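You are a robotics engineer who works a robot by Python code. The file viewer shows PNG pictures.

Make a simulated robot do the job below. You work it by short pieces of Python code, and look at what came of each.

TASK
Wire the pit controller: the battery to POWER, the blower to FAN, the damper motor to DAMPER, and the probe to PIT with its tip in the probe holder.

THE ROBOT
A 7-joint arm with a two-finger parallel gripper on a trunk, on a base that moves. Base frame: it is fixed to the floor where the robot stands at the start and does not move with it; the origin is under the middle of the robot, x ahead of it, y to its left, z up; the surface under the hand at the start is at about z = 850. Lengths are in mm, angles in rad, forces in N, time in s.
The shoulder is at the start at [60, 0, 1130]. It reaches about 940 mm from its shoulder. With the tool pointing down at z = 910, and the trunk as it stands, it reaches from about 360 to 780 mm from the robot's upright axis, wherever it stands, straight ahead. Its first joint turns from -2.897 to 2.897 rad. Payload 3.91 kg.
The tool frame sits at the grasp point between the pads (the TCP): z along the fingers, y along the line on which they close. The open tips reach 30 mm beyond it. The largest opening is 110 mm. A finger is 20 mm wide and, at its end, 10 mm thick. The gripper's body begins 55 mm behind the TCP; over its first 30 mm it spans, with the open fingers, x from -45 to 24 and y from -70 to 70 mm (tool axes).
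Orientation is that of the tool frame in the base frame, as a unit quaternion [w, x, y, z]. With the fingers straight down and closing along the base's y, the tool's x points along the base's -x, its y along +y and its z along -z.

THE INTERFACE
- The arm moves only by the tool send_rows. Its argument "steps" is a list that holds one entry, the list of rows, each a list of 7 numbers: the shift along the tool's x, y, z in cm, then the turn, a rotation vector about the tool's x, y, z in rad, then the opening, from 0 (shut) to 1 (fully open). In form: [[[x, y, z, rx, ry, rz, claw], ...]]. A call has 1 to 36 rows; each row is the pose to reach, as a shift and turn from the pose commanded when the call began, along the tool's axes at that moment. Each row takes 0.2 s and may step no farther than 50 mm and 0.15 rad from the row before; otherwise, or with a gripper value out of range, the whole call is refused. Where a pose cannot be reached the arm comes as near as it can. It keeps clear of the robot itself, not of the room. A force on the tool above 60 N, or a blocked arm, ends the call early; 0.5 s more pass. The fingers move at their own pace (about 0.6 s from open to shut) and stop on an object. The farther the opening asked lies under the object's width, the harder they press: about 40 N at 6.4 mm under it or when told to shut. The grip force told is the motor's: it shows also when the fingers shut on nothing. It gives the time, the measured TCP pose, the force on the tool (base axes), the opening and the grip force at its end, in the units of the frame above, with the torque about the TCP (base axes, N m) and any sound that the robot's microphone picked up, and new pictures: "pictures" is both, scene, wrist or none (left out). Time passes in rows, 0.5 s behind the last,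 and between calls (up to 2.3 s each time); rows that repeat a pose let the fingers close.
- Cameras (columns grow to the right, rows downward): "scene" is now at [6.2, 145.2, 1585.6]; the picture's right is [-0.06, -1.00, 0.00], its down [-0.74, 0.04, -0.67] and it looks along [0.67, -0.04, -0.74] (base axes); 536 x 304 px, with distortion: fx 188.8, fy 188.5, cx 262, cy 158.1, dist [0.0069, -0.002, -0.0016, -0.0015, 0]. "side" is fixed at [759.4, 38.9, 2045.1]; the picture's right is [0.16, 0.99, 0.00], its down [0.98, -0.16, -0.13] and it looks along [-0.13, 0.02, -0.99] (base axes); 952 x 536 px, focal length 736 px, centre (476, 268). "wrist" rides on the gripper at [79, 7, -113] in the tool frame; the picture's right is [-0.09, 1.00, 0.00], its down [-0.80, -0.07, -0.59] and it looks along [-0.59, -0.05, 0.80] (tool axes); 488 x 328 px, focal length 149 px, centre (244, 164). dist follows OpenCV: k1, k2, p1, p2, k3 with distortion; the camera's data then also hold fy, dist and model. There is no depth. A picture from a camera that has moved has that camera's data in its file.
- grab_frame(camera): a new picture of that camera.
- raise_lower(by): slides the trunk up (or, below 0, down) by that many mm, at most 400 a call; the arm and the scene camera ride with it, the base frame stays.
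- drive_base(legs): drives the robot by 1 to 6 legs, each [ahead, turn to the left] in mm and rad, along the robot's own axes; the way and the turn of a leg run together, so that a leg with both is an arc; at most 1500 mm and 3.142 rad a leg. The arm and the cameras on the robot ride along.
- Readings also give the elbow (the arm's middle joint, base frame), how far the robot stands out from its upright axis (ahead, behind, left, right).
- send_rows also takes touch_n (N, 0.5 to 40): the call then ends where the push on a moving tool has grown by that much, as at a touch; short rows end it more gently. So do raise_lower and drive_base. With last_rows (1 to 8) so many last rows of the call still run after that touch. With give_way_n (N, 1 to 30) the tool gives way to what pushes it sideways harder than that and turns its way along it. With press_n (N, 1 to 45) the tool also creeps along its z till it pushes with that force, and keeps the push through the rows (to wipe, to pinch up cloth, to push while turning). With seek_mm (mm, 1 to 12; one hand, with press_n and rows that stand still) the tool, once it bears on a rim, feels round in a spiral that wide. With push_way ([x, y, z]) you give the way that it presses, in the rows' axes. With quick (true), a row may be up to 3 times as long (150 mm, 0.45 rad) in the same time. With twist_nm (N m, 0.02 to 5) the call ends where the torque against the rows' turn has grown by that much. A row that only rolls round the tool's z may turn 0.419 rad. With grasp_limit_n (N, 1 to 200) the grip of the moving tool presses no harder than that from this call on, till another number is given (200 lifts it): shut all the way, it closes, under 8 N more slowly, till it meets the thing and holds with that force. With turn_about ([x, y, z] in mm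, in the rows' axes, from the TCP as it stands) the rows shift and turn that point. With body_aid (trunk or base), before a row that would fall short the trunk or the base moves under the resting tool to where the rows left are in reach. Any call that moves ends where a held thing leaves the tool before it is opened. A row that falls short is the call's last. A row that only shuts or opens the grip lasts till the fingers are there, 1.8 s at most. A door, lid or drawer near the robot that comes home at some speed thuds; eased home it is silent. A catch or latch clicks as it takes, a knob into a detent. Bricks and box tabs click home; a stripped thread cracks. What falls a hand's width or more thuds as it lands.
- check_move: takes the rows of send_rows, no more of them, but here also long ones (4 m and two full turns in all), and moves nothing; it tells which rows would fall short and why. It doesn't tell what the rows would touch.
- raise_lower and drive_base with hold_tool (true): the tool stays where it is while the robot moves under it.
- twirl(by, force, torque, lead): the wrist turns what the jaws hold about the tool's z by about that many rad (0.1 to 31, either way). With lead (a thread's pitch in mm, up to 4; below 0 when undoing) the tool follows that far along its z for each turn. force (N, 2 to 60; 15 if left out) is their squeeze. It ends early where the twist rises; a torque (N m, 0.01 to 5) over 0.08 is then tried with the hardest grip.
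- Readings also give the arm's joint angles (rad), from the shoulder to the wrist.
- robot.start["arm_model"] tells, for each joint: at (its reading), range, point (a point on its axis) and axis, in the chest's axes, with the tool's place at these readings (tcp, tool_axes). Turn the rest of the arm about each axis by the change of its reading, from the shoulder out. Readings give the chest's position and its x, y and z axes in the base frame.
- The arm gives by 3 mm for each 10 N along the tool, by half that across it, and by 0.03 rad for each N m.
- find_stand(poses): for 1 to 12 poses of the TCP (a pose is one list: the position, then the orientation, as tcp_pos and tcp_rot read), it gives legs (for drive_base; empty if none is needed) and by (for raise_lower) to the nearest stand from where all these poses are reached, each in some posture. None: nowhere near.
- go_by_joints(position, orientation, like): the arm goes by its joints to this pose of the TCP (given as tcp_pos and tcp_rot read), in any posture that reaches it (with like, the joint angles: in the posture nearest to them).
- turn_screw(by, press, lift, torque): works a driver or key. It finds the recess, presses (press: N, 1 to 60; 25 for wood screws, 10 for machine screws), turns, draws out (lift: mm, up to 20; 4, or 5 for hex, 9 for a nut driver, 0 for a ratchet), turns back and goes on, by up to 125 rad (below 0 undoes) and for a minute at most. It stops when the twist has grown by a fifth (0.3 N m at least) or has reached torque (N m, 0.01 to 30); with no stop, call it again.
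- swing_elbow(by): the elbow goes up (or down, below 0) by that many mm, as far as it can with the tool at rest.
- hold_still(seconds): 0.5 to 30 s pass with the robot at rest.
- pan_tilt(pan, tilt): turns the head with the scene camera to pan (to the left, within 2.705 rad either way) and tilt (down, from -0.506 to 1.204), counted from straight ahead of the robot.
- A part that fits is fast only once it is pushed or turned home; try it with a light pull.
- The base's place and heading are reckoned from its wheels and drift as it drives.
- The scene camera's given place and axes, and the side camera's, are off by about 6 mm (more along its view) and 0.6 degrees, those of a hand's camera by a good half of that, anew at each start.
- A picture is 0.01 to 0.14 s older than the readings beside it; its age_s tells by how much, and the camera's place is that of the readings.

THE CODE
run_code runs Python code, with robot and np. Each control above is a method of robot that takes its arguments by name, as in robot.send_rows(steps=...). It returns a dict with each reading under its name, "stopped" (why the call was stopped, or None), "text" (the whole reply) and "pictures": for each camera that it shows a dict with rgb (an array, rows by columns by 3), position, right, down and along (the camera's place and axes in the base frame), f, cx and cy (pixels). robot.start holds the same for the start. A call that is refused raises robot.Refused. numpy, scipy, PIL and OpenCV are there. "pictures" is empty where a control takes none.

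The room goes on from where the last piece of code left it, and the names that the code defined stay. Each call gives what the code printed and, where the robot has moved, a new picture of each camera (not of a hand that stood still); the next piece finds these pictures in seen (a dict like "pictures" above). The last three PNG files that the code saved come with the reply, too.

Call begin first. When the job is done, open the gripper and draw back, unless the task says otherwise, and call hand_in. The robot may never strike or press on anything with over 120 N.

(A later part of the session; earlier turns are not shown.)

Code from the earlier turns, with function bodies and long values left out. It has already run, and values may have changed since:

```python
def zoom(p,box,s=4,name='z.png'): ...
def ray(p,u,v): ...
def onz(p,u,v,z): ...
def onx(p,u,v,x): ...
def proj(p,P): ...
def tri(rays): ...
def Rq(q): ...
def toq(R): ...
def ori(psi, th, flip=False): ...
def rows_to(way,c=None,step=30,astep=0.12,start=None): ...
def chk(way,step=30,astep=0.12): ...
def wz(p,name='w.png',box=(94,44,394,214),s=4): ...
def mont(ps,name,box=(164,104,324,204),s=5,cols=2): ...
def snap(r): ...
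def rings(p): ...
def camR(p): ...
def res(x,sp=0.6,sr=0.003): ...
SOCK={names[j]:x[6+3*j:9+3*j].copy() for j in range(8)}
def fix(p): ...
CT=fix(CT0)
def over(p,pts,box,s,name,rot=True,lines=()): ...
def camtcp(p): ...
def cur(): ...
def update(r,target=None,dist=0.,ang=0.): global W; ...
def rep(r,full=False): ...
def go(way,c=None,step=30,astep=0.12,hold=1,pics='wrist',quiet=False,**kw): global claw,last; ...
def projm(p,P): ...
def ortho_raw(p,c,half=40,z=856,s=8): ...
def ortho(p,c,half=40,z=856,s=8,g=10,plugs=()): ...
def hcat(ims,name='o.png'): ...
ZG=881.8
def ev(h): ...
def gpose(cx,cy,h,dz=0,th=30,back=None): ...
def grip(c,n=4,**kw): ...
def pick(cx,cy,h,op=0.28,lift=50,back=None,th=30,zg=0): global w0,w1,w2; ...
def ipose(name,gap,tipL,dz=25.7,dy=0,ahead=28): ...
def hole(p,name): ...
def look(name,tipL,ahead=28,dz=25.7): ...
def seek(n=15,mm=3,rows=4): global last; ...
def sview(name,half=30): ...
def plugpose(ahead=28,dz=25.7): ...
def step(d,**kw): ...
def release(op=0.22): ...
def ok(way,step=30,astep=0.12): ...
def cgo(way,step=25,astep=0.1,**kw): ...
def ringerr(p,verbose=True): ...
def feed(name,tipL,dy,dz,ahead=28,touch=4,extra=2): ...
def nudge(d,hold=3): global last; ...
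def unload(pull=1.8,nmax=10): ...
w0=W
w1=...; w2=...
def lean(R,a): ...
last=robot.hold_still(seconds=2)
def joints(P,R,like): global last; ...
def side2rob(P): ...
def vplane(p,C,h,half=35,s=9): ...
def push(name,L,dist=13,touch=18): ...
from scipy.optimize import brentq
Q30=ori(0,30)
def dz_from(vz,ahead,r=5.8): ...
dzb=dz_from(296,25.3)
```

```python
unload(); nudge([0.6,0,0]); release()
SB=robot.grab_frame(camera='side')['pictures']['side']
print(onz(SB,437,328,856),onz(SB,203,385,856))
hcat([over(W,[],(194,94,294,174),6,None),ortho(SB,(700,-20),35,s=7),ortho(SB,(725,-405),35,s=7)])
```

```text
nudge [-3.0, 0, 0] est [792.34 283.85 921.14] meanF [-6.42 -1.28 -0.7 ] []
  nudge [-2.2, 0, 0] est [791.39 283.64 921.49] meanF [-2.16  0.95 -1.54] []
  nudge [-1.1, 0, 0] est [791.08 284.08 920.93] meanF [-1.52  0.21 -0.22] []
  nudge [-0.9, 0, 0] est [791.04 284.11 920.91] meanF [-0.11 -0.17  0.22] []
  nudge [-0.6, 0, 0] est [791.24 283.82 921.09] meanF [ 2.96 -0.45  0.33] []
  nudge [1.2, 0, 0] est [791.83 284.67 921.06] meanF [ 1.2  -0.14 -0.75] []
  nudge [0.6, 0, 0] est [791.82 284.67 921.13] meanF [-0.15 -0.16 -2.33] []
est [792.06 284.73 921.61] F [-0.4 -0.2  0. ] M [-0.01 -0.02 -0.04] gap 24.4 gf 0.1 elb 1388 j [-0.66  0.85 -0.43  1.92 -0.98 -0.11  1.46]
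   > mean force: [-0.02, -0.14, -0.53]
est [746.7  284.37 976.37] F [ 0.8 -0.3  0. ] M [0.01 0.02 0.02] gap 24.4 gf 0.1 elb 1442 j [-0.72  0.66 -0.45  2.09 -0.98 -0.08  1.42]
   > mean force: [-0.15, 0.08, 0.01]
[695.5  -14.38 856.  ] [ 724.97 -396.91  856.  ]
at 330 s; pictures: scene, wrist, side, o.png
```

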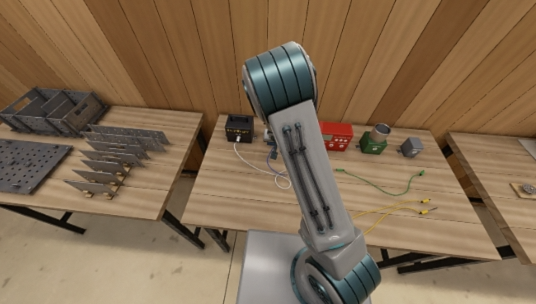

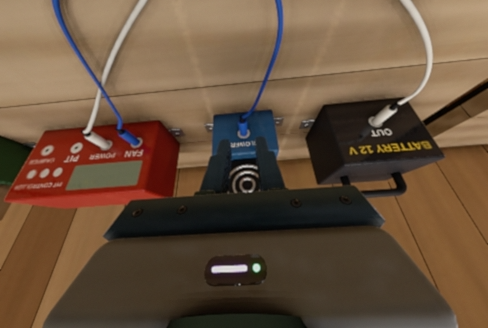

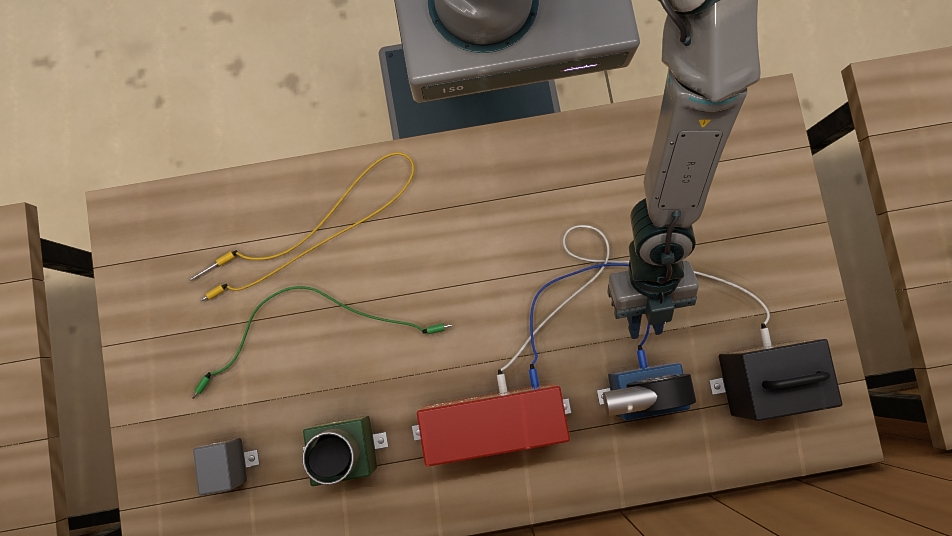

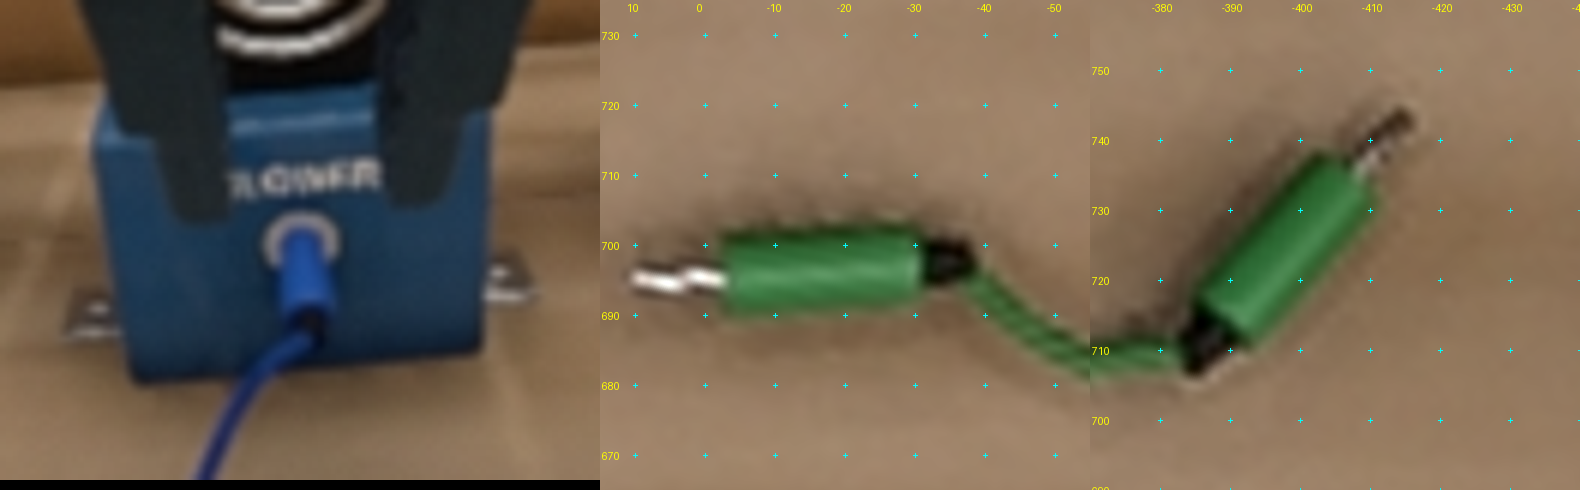

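```python
cgo([((700,150,1030),ori(20,30)),((702,-45,990),ori(92,30)),((703,-46,912),None)],c=0.33,hold=2)
hcat([ortho(W,(702,-24),35,s=9,plugs=[(702.3,-24,92.5)])])
```

```text
est [703.18 -45.55 911.8 ] F [-0.2 -0.6  0. ] M [-0.05  0.    0.01] gap 36.8 gf 0.0 elb 1339 j [ 0.15  1.01 -0.57  1.66 -2.14 -1.2   0.29]
   > mean force: [-0.01, -0.14, -0.5]
at 335 s; pictures: scene, wrist, side, o.png
```

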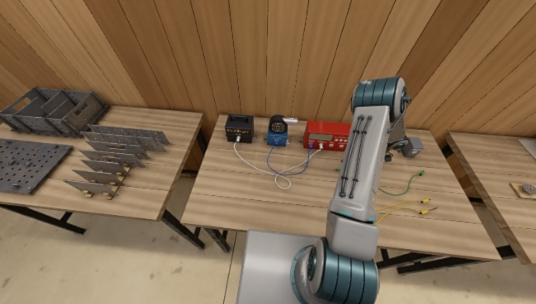

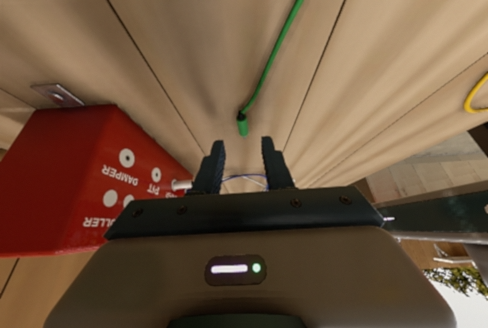

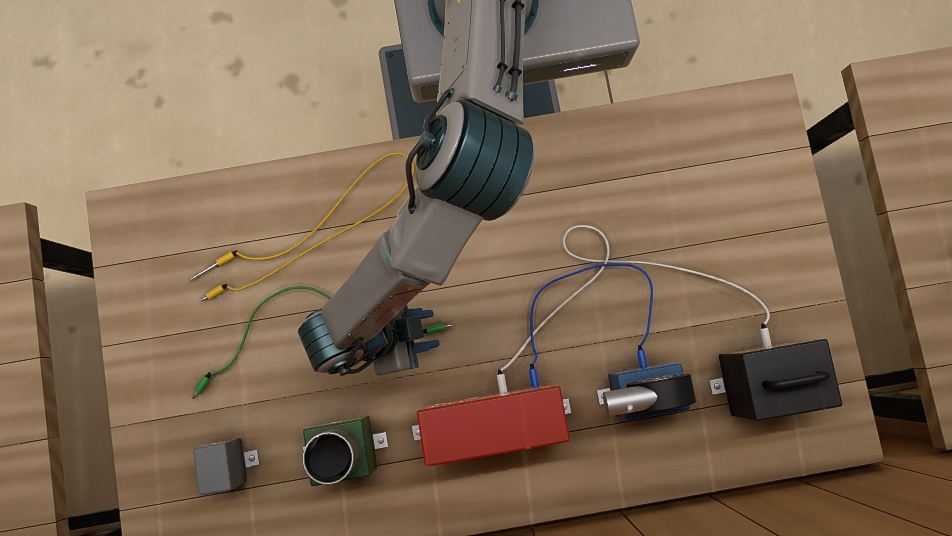

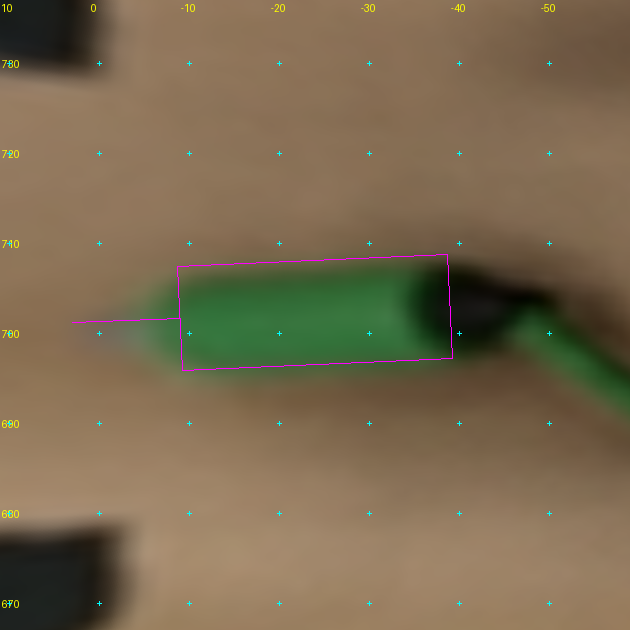

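```python
def pick(cx,cy,h,op=0.28,lift=50,back=13.3,th=30,zg=-0.8):
    global w0,w1,w2
    go(gpose(cx,cy,h,16,th,back),c=op,hold=2,quiet=True)
    r=go(gpose(cx,cy,h,zg,th,back),step=2.5,hold=2,touch_n=3); w0=W
    if r['stopped']:
        if cur()[0][2]>ZG+2.5:
            wz(W,'w.png',(194,94,294,174),10); return False
        go((cur()[0]+[0,0,0.6],None),hold=2)
    grip(0.0,5); w1=W
    go((cur()[0]+[0,0,lift],None),step=12,hold=2); w2=W
    mont([w0,w1,w2],'m.png',box=(214,114,274,174),s=9,cols=3)
    return abs(last['finger_gap']-10.6)<1.2
if pick(702,-25.5,93,lift=40):
    P,R=ipose('DMP',15,12,dz=25.3,ahead=28)
    cgo([((715,-45,945),ori(60,30)),(P+[-15,0,15],R),(P,R)],step=18,hold=2); go((P,R),hold=2)
    ringerr(W)
    Q=look('DMP',12)
```

```text
est [703.17 -38.75 881.16] F [ 0.1 -0.6 -0.6] M [-0.01  0.   -0.01] gap 30.3 gf 0.1 elb 1316 j [ 0.15  1.07 -0.54  1.64 -2.11 -1.17  0.26]
   > mean force: [-0.01, -0.24, 0.08]
est [703.32 -38.77 881.28] F [ 0.3 -0.4  0.4] M [ 0.03  0.03 -0.02] gap 10.8 gf 40.2 elb 1316 j [ 0.15  1.07 -0.54  1.64 -2.11 -1.17  0.26]
   > mean force: [-0.07, -0.13, 0.38]
est [703.48 -38.7  921.13] F [0.9 0.1 0.2] M [ 0.03 -0.03 -0.01] gap 10.8 gf 39.4 elb 1346 j [ 0.13  0.99 -0.57  1.67 -2.15 -1.21  0.3 ]
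   > mean force: [-0.2, 0.6, 0.0]
est [764.   -37.   918.33] F [ 0.4 -0.2  0.1] M [0.02 0.05 0.  ] gap 10.9 gf 40.0 elb 1386 j [-0.06  0.87 -0.55  1.99 -1.2  -0.55  1.09]
   > mean force: [0.16, 0.02, -0.07]
est [764.34 -35.28 918.37] F [0.4 0.  1.1] M [0.01 0.02 0.  ] gap 10.9 gf 39.3 elb 1383 j [-0.07  0.88 -0.57  2.   -1.18 -0.57  1.09]
   > mean force: [0.55, -0.36, 0.02]
PIT [0.   0.24 0.1 ] 148
DAM [ 0.   -0.01  0.14] 132
hole px 245.2 163.7 pred 245.0 163.6 diff mm [0.   0.24 0.14]
tip [804.4  -35.   892.77] tip-hole [-14.71   0.23  -1.06]
at 347 s; pictures: scene, wrist, side, m.png, o.png
```

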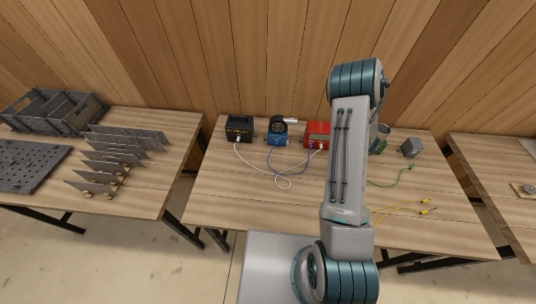

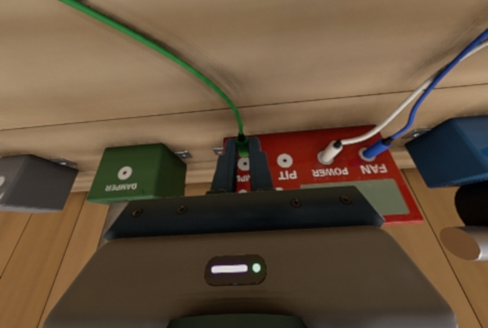

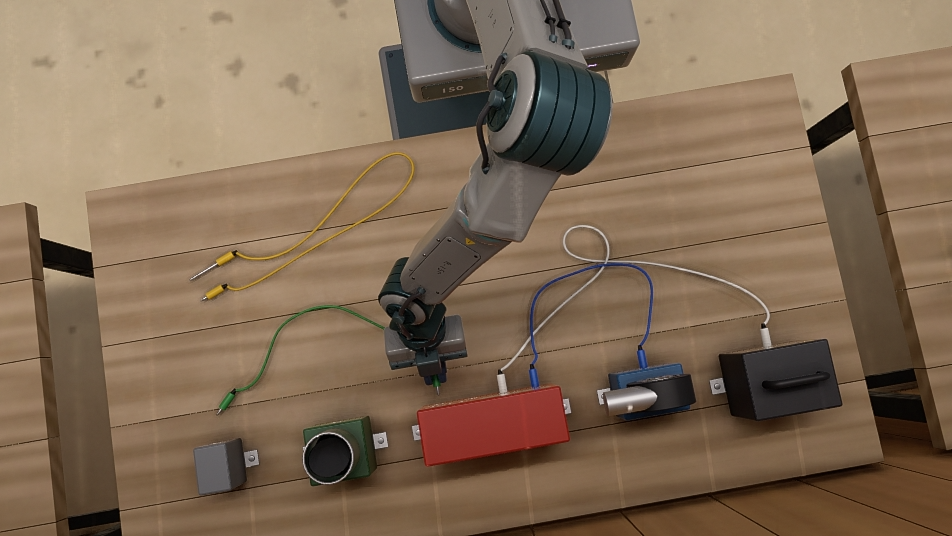

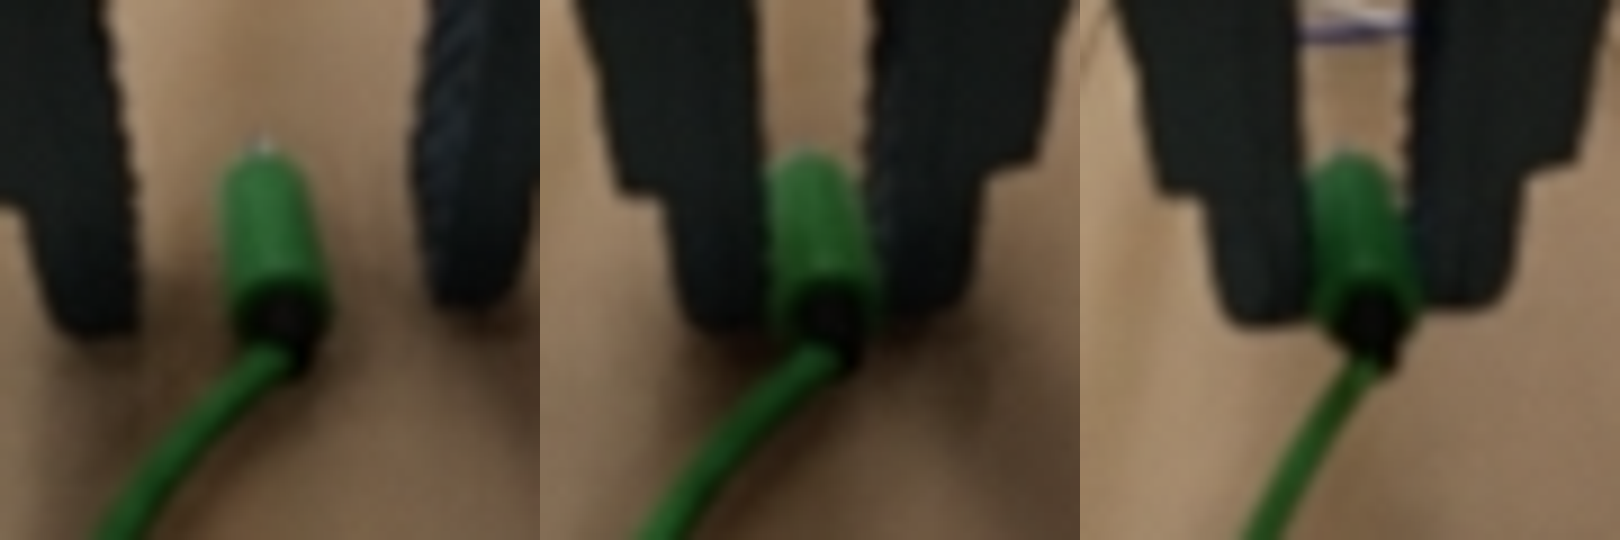

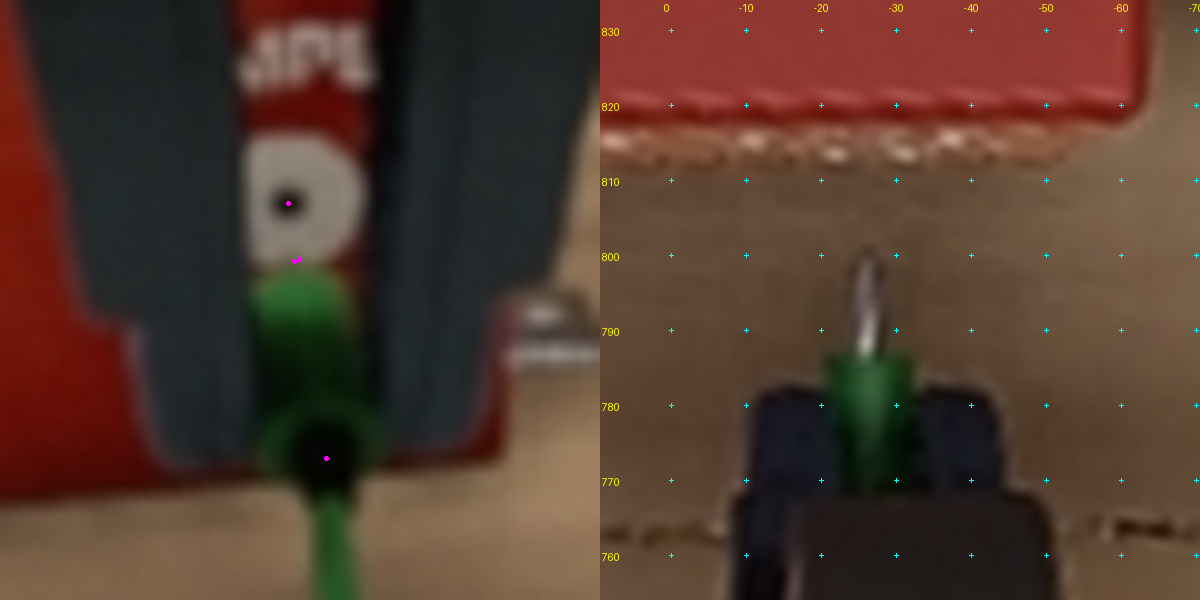

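```python
feed('DMP',14,-0.4,26.9,28)
f=nudge([0,0,0])
sview('DMP')
```

```text
est [773.21 -35.84 920.39] F [-0.2  0.6 -0.2] M [-0.01  0.02 -0.02] gap 10.8 gf 40.4 elb 1384 j [-0.07  0.88 -0.56  1.97 -1.21 -0.55  1.12]
   > mean force: [-0.03, -0.2, -0.23]
est [780.99 -36.01 920.94] F [ 0.6 -1.9  0.8] M [-0.01 -0.01 -0.03] gap 10.8 gf 40.3 elb 1384 j [-0.06  0.88 -0.54  1.93 -1.28 -0.52  1.2 ]
   > stopped in row 12: the force on the tool changed by as much as was asked; the commanded pose now lies on the row's line, as far along as the tool got
tip depth 3.882732382111385
  nudge [0, 0, 0] est [781.23 -35.62 921.17] meanF [-0.08 -0.72 -1.96] []
at 351 s; pictures: scene, wrist, side, o.png
```

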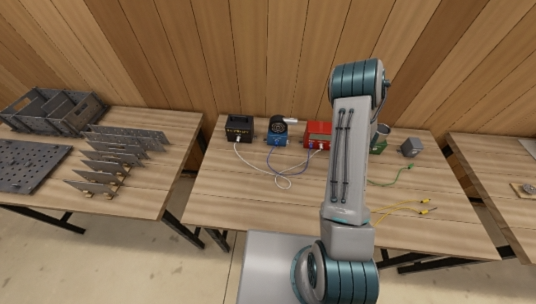

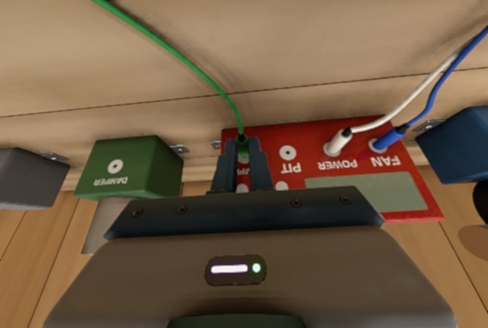

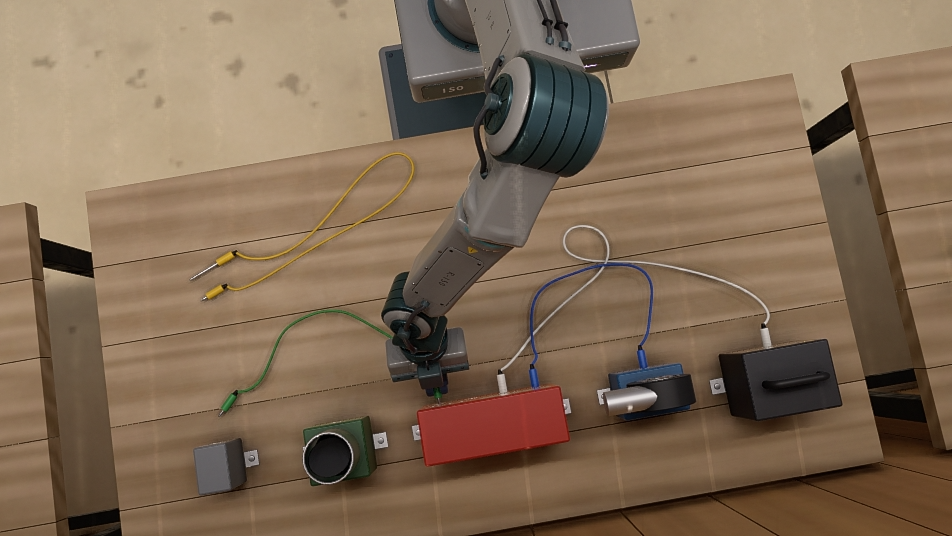

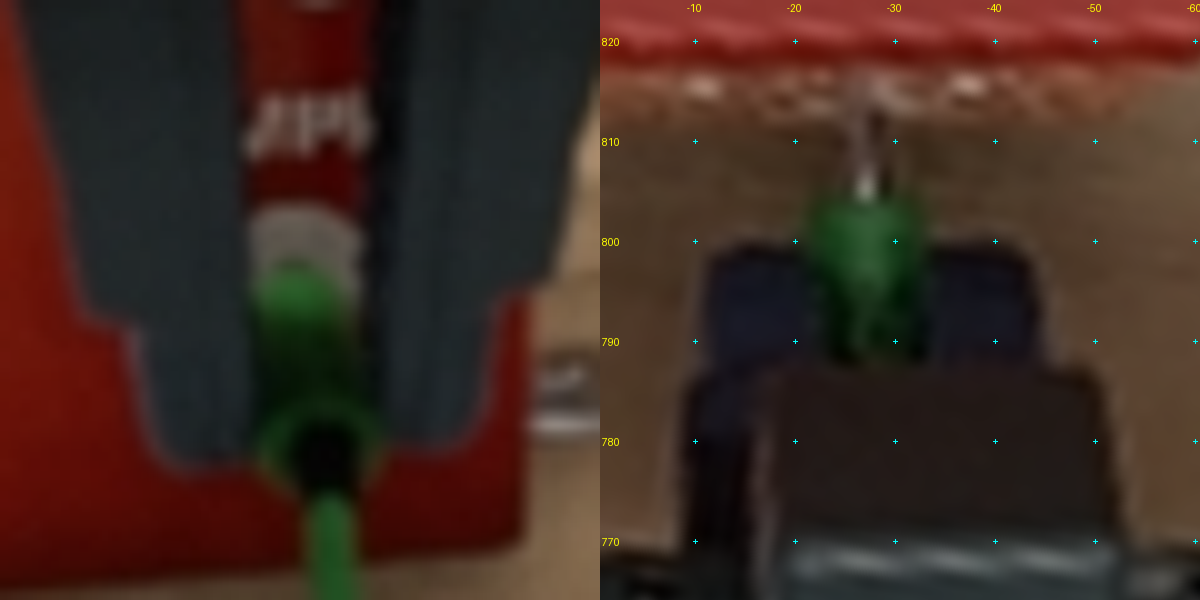

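```python
nudge([0,-0.3,-0.4])
push('DMP',42,16,touch=18)
sview('DMP')
```

```text
nudge [0, -0.3, -0.4] est [781.27 -35.65 921.2 ] meanF [-0.31 -0.09 -2.9 ] []
est [794.28 -35.6  921.33] F [-13.9   1.4  -0.9] M [0.05 0.36 0.05] gap 10.8 gf 40.1 elb 1378 j [-0.05  0.89 -0.53  1.9  -1.33 -0.51  1.25]
   > heard: snap
tip depth 17.166469890886333
front [822.03 -35.48 895.36] rot(deg) xyz [0.02 0.56 0.23]
at 356 s; pictures: scene, wrist, side, o.png
```

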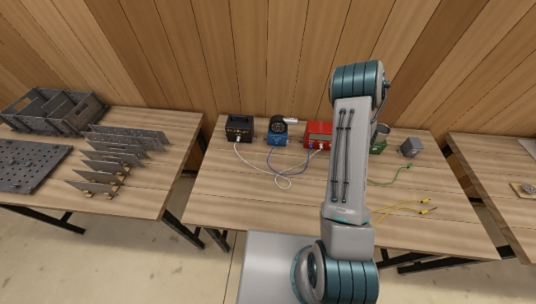

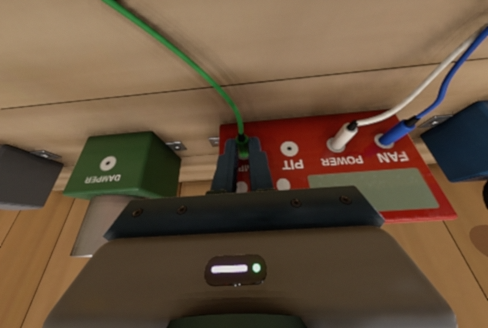

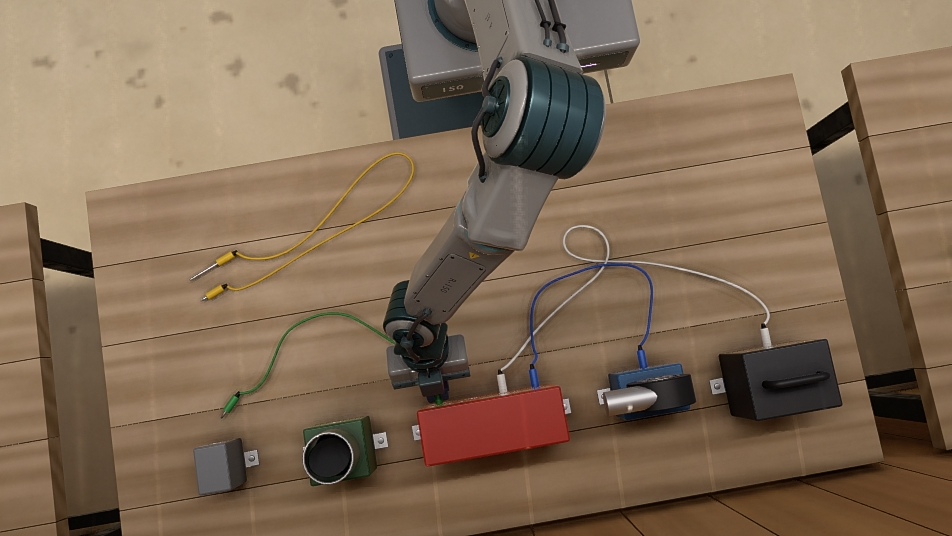

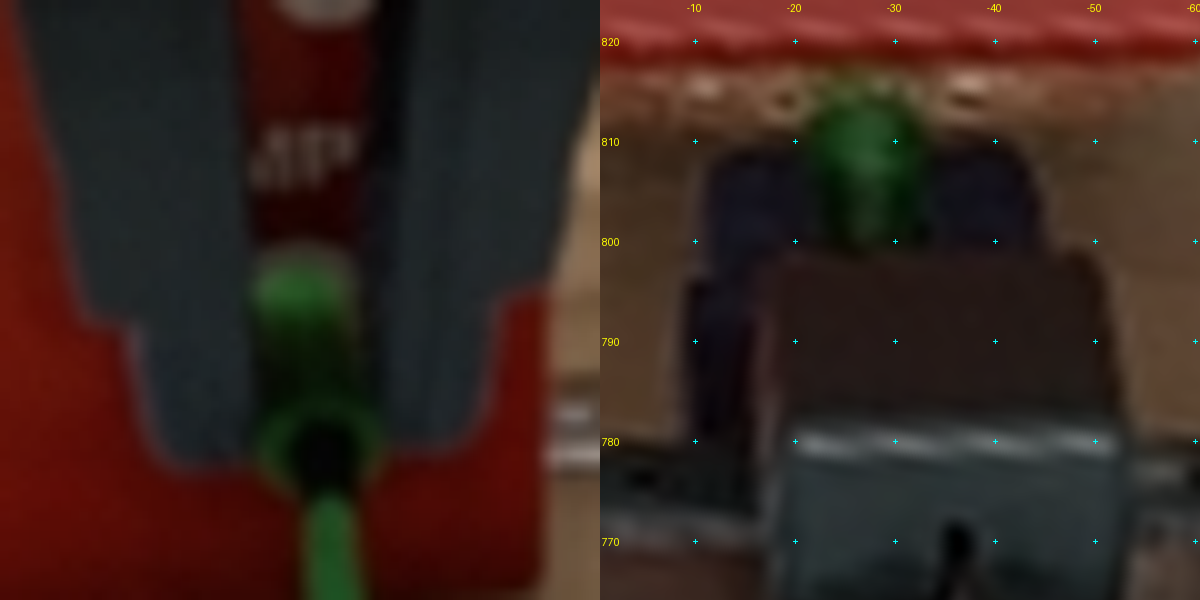

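```python
unload(); nudge([0.6,0,0]); release()
SB=robot.grab_frame(camera='side')['pictures']['side']
c_=onz(SB,231,404,856); print(c_)
hcat([over(W,[],(194,94,294,174),6,None),ortho(SB,c_,35,s=7)])
```

```text
nudge [-3.0, 0, 0] est [791.69 -35.96 920.97] meanF [-7.88  1.3  -0.59] []
  nudge [-2.5, 0, 0] est [791.35 -36.23 920.7 ] meanF [-3.72  1.14 -1.27] []
  nudge [-1.5, 0, 0] est [791.54 -35.78 920.32] meanF [ 1.    0.54 -1.12] []
  nudge [-0.6, 0, 0] est [791.51 -35.76 920.31] meanF [ 3.73  0.38 -1.32] []
  nudge [1.2, 0, 0] est [791.13 -35.63 920.75] meanF [ 0.65  0.26 -1.32] []
  nudge [0.6, 0, 0] est [791.35 -36.19 920.44] meanF [-1.21  1.82 -1.88] []
est [791.55 -36.57 920.34] F [ 0.3  0.1 -0.5] M [ 0.    0.01 -0.02] gap 24.4 gf 0.0 elb 1379 j [-0.05  0.89 -0.53  1.9  -1.31 -0.52  1.22]
   > mean force: [0.01, 0.45, -0.56]
est [746.51 -36.6  975.15] F [-0.9 -1.1 -0.4] M [0.04 0.01 0.03] gap 24.4 gf 0.0 elb 1432 j [-0.08  0.71 -0.59  2.07 -1.36 -0.52  1.2 ]
   > mean force: [-0.23, 0.05, 0.04]
[ 761.85 -356.39  856.  ]
at 365 s; pictures: scene, wrist, side, o.png
```

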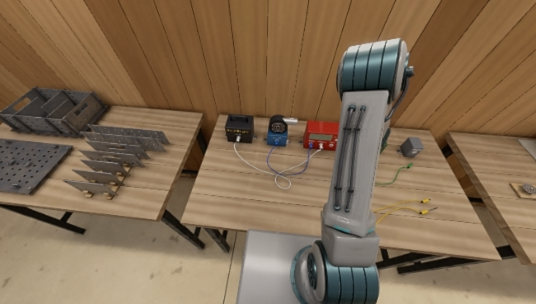

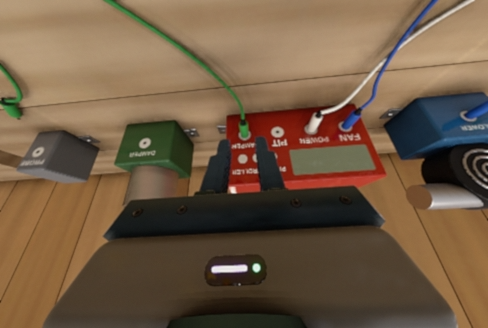

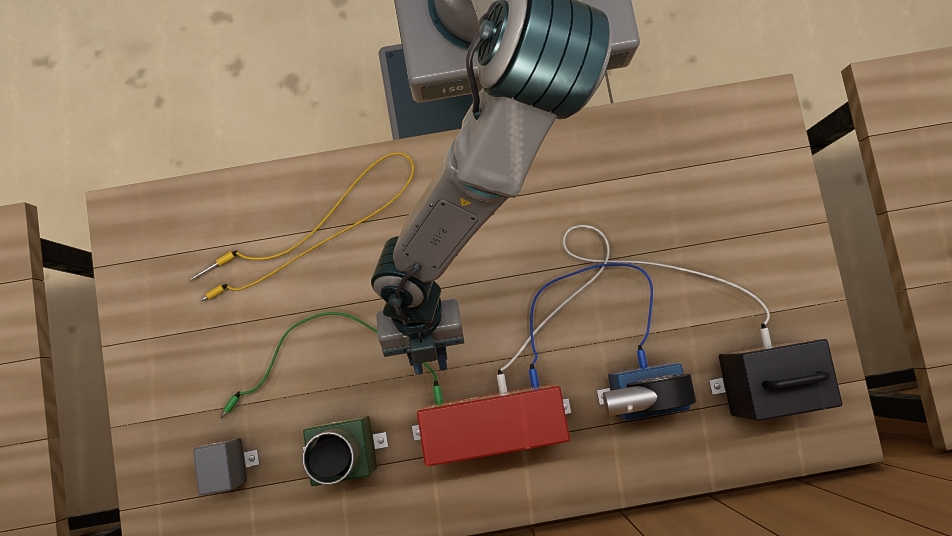

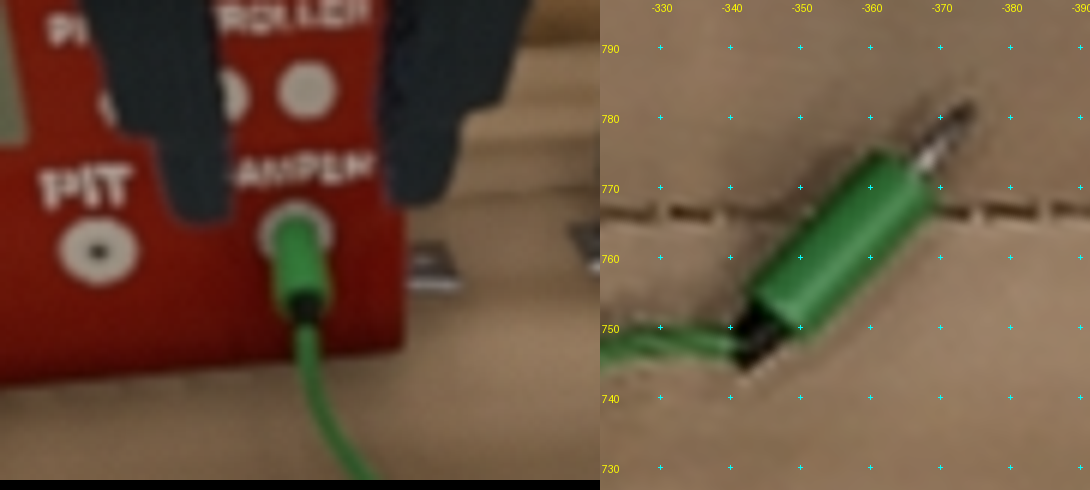

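```python
cgo([((730,-200,1000),ori(-20,30)),((745,-340,970),ori(-44,30)),((750,-345,912),None)],c=0.3,hold=2)
hcat([ortho(W,(768,-362),35,s=9,plugs=[(768,-362.5,-44)])])
```

```text
est [ 751.93 -344.18  913.09] F [ 0.4  0.3 -0.3] M [ 0.    0.01 -0.01] gap 32.5 gf 0.1 elb 1292 j [ 0.3   1.17 -0.75  1.43 -1.67 -0.52  2.17]
   > mean force: [0.33, 0.0, 0.16]
at 369 s; pictures: scene, wrist, side, o.png
```

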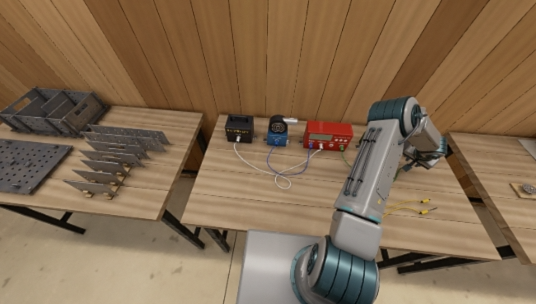

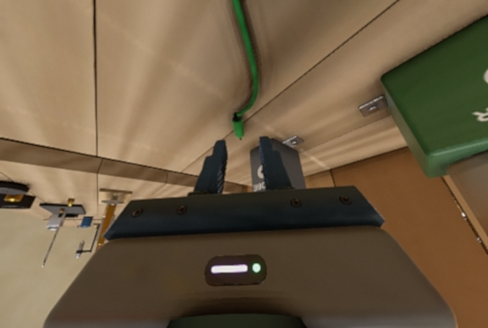

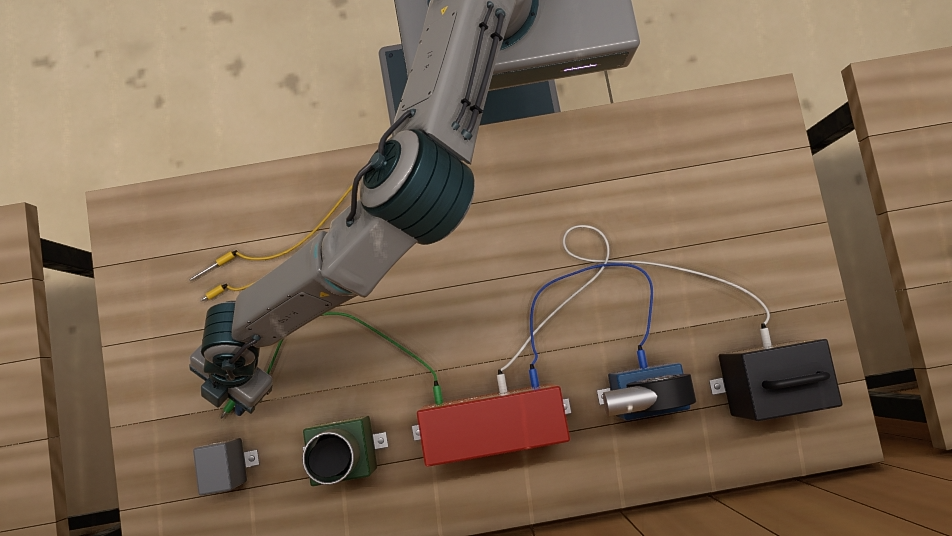

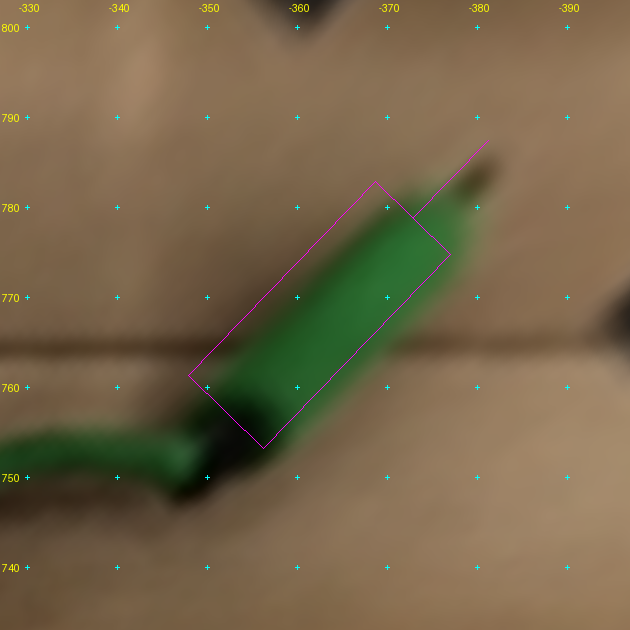

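```python
if pick(765.7,-363,-44,lift=40):
    P,R=ipose('DAM',15,14,dz=26.3,ahead=28)
    cgo([((740,-310,940),ori(-25,30)),(P+[-15,0,12],R),(P,R)],step=15,hold=2); go((P,R),hold=2)
    ringerr(W)
    Q=look('DAM',14)
```

```text
est [ 755.47 -353.83  881.3 ] F [0.8 0.4 3.3] M [-0.01  0.    0.01] gap 30.9 gf 0.0 elb 1263 j [ 0.34  1.24 -0.72  1.37 -1.63 -0.49  2.14]
   > mean force: [0.09, 0.66, 2.55]
est [ 754.97 -353.85  881.46] F [-0.9  0.8  2.9] M [0.01 0.   0.02] gap 10.7 gf 39.8 elb 1261 j [ 0.34  1.24 -0.72  1.37 -1.63 -0.49  2.13]
   > mean force: [-0.46, 0.6, 2.54]
est [ 754.73 -353.45  921.07] F [-0.3 -0.2  0.2] M [-0.04  0.04  0.01] gap 10.7 gf 39.8 elb 1287 j [ 0.31  1.17 -0.76  1.41 -1.7  -0.54  2.19]
   > mean force: [-0.23, 0.09, 0.38]
est [ 764.79 -196.68  918.66] F [-0.2 -0.1  0.2] M [ 0.   -0.01 -0.02] gap 10.7 gf 39.8 elb 1354 j [ 0.28  0.98 -0.54  1.7  -1.55 -0.68  1.24]
   > mean force: [-0.15, -0.47, -0.15]
est [ 763.45 -196.85  920.51] F [-0.2  0.4  0. ] M [ 0.01  0.01 -0.02] gap 10.7 gf 39.9 elb 1353 j [ 0.28  0.97 -0.54  1.7  -1.55 -0.68  1.24]
   > mean force: [-0.24, -0.19, -0.17]
PIT [ 0.    1.16 -0.03] 148
HOL [0.   2.21 0.32] 138
hole px 251.7 162.4 pred 246.1 162.7 diff mm [0.   7.27 0.16]
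tip [ 805.47 -196.6   894.84] tip-hole [-15.07  -8.12   1.04]
at 379 s; pictures: scene, wrist, side, m.png, o.png
```

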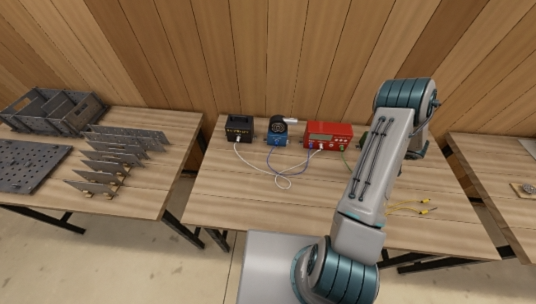

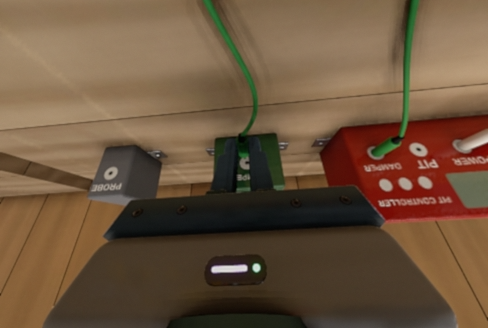

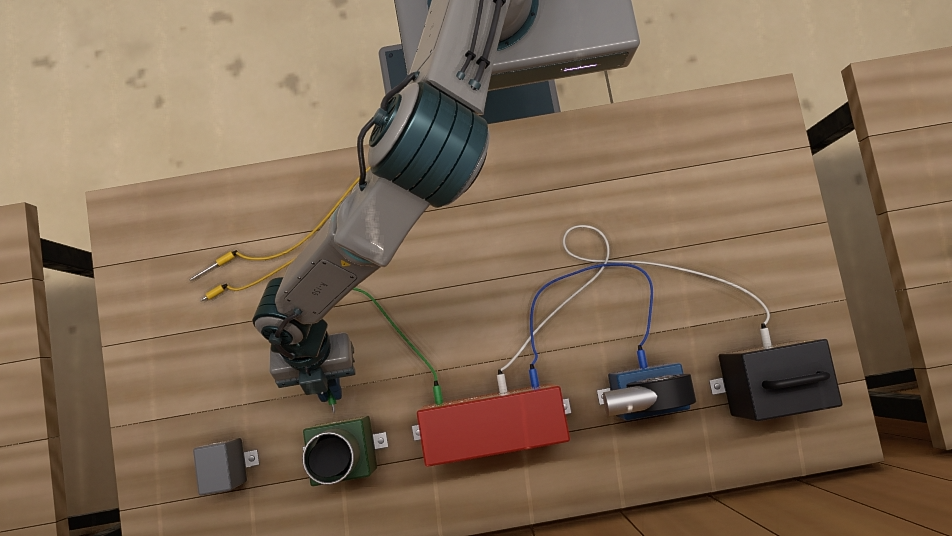

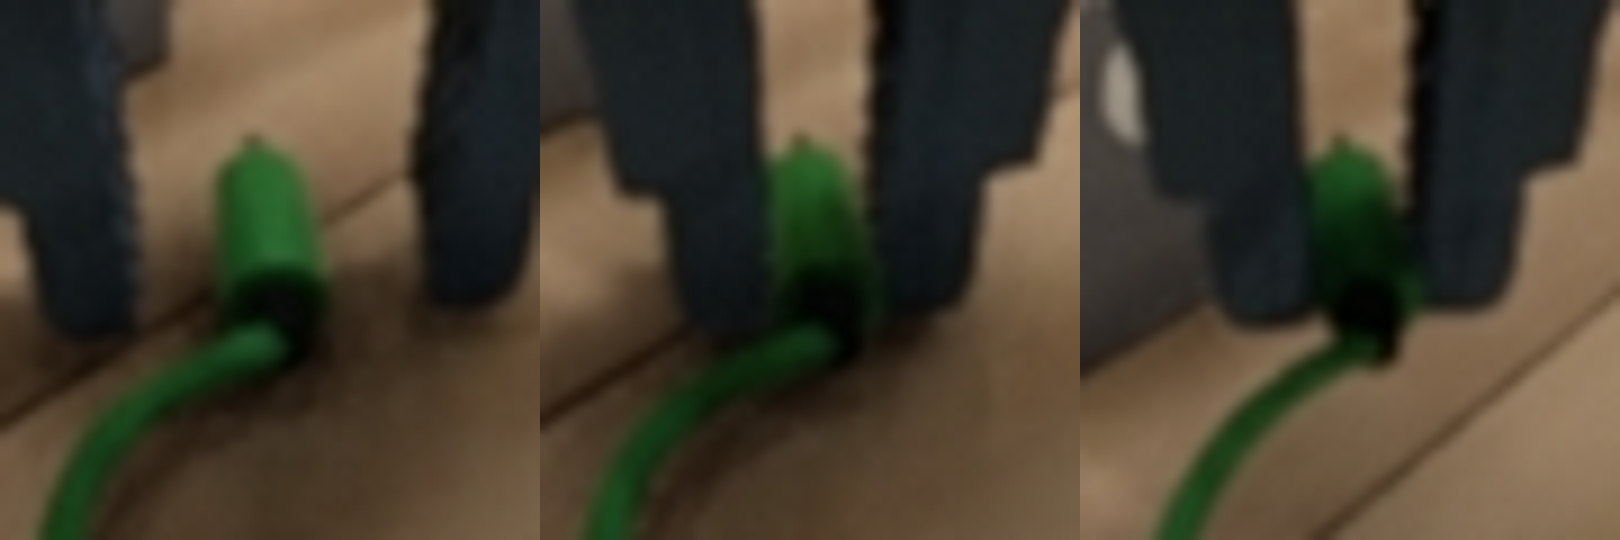

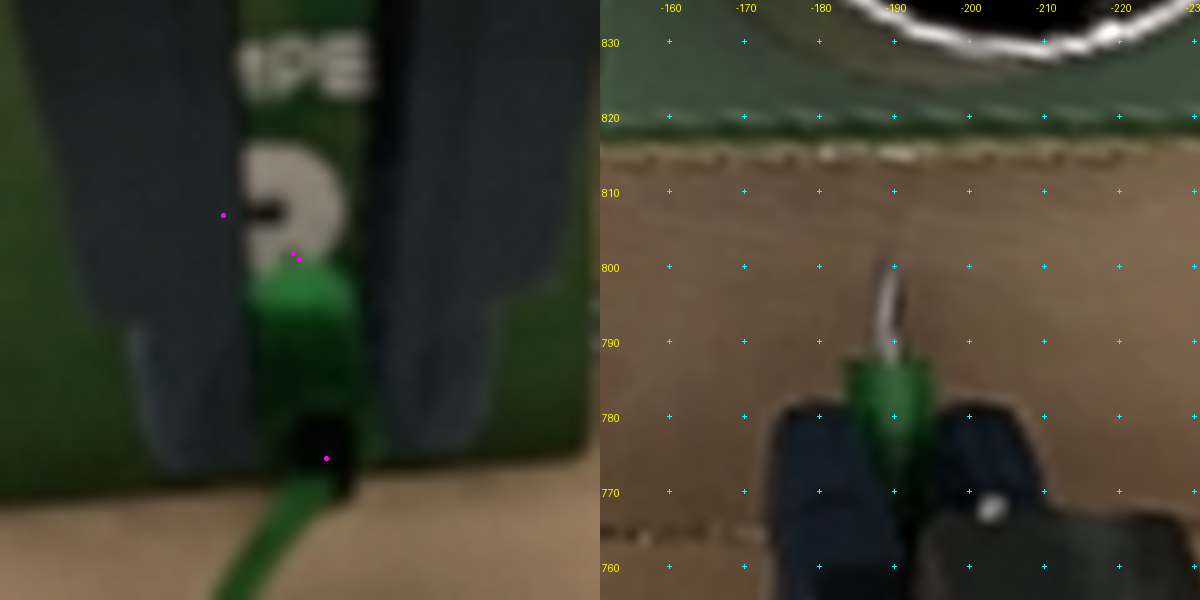

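```python
print(onx(W,247.2,162.8,SOCK['DAM'][0])-SOCK['DAM'],dz_from(261,29.3))
feed('DAM',14,1.0,26.4,29.3)
f=nudge([0,0,0])
sview('DAM')
```

```text
[0.   1.47 0.2 ] 26.269914021950097
est [ 772.78 -195.02  919.66] F [-1.3  0.1 -0.1] M [0.01 0.01 0.01] gap 10.7 gf 39.4 elb 1348 j [ 0.27  0.98 -0.54  1.68 -1.56 -0.67  1.27]
   > mean force: [0.36, 0.24, 0.23]
est [ 781.14 -194.64  919.94] F [-0.7 -2.7  0.7] M [-0.07  0.   -0.11] gap 10.7 gf 40.3 elb 1347 j [ 0.27  0.99 -0.54  1.66 -1.58 -0.66  1.31]
   > stopped in row 12: the force on the tool changed by as much as was asked; the commanded pose now lies on the row's line, as far along as the tool got
tip depth 3.9037576697095346
  nudge [0, 0, 0] est [ 781.08 -194.61  919.85] meanF [-0.08 -2.5   0.02] []
at 383 s; pictures: scene, wrist, side, o.png
```

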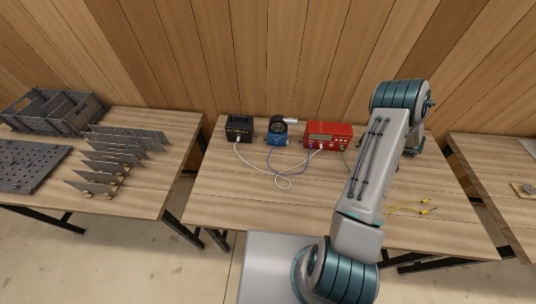

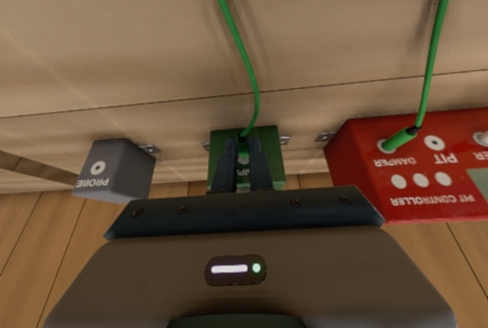

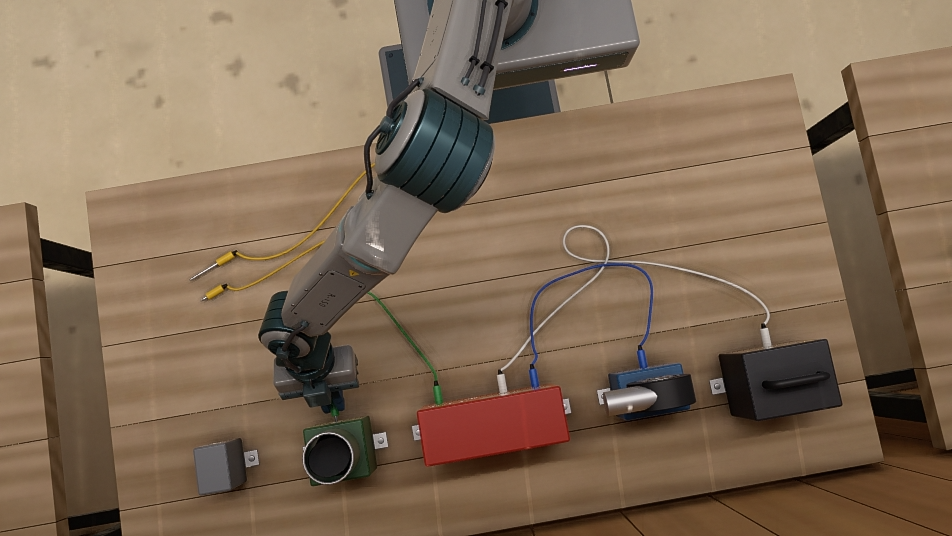

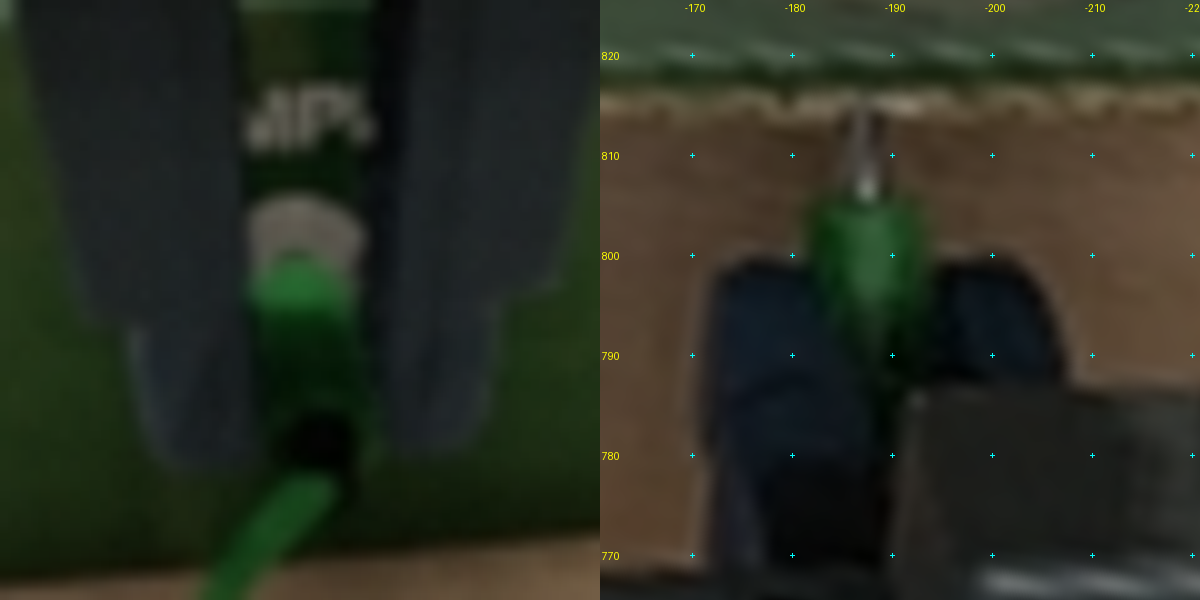

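```python
nudge([0,-0.7,0])
r=push('DAM',43.3,16,touch=18)
sview('DAM')
```

```text
nudge [0, -0.7, 0] est [ 780.98 -195.26  919.87] meanF [ 0.29 -2.59  0.46] []
   !! off target by [-6.38 -1.34  1.1 ]
est [ 790.61 -196.49  920.97] F [-12.7   1.2  -0.2] M [0.05 0.23 0.02] gap 10.7 gf 40.4 elb 1338 j [ 0.26  1.01 -0.55  1.61 -1.62 -0.67  1.37]
   > heard: snap
tip depth 13.367921184878128
front [ 818.39 -196.47  895.03] rot(deg) xyz [-0.2   0.48  0.23]
at 388 s; pictures: scene, wrist, side, o.png
```

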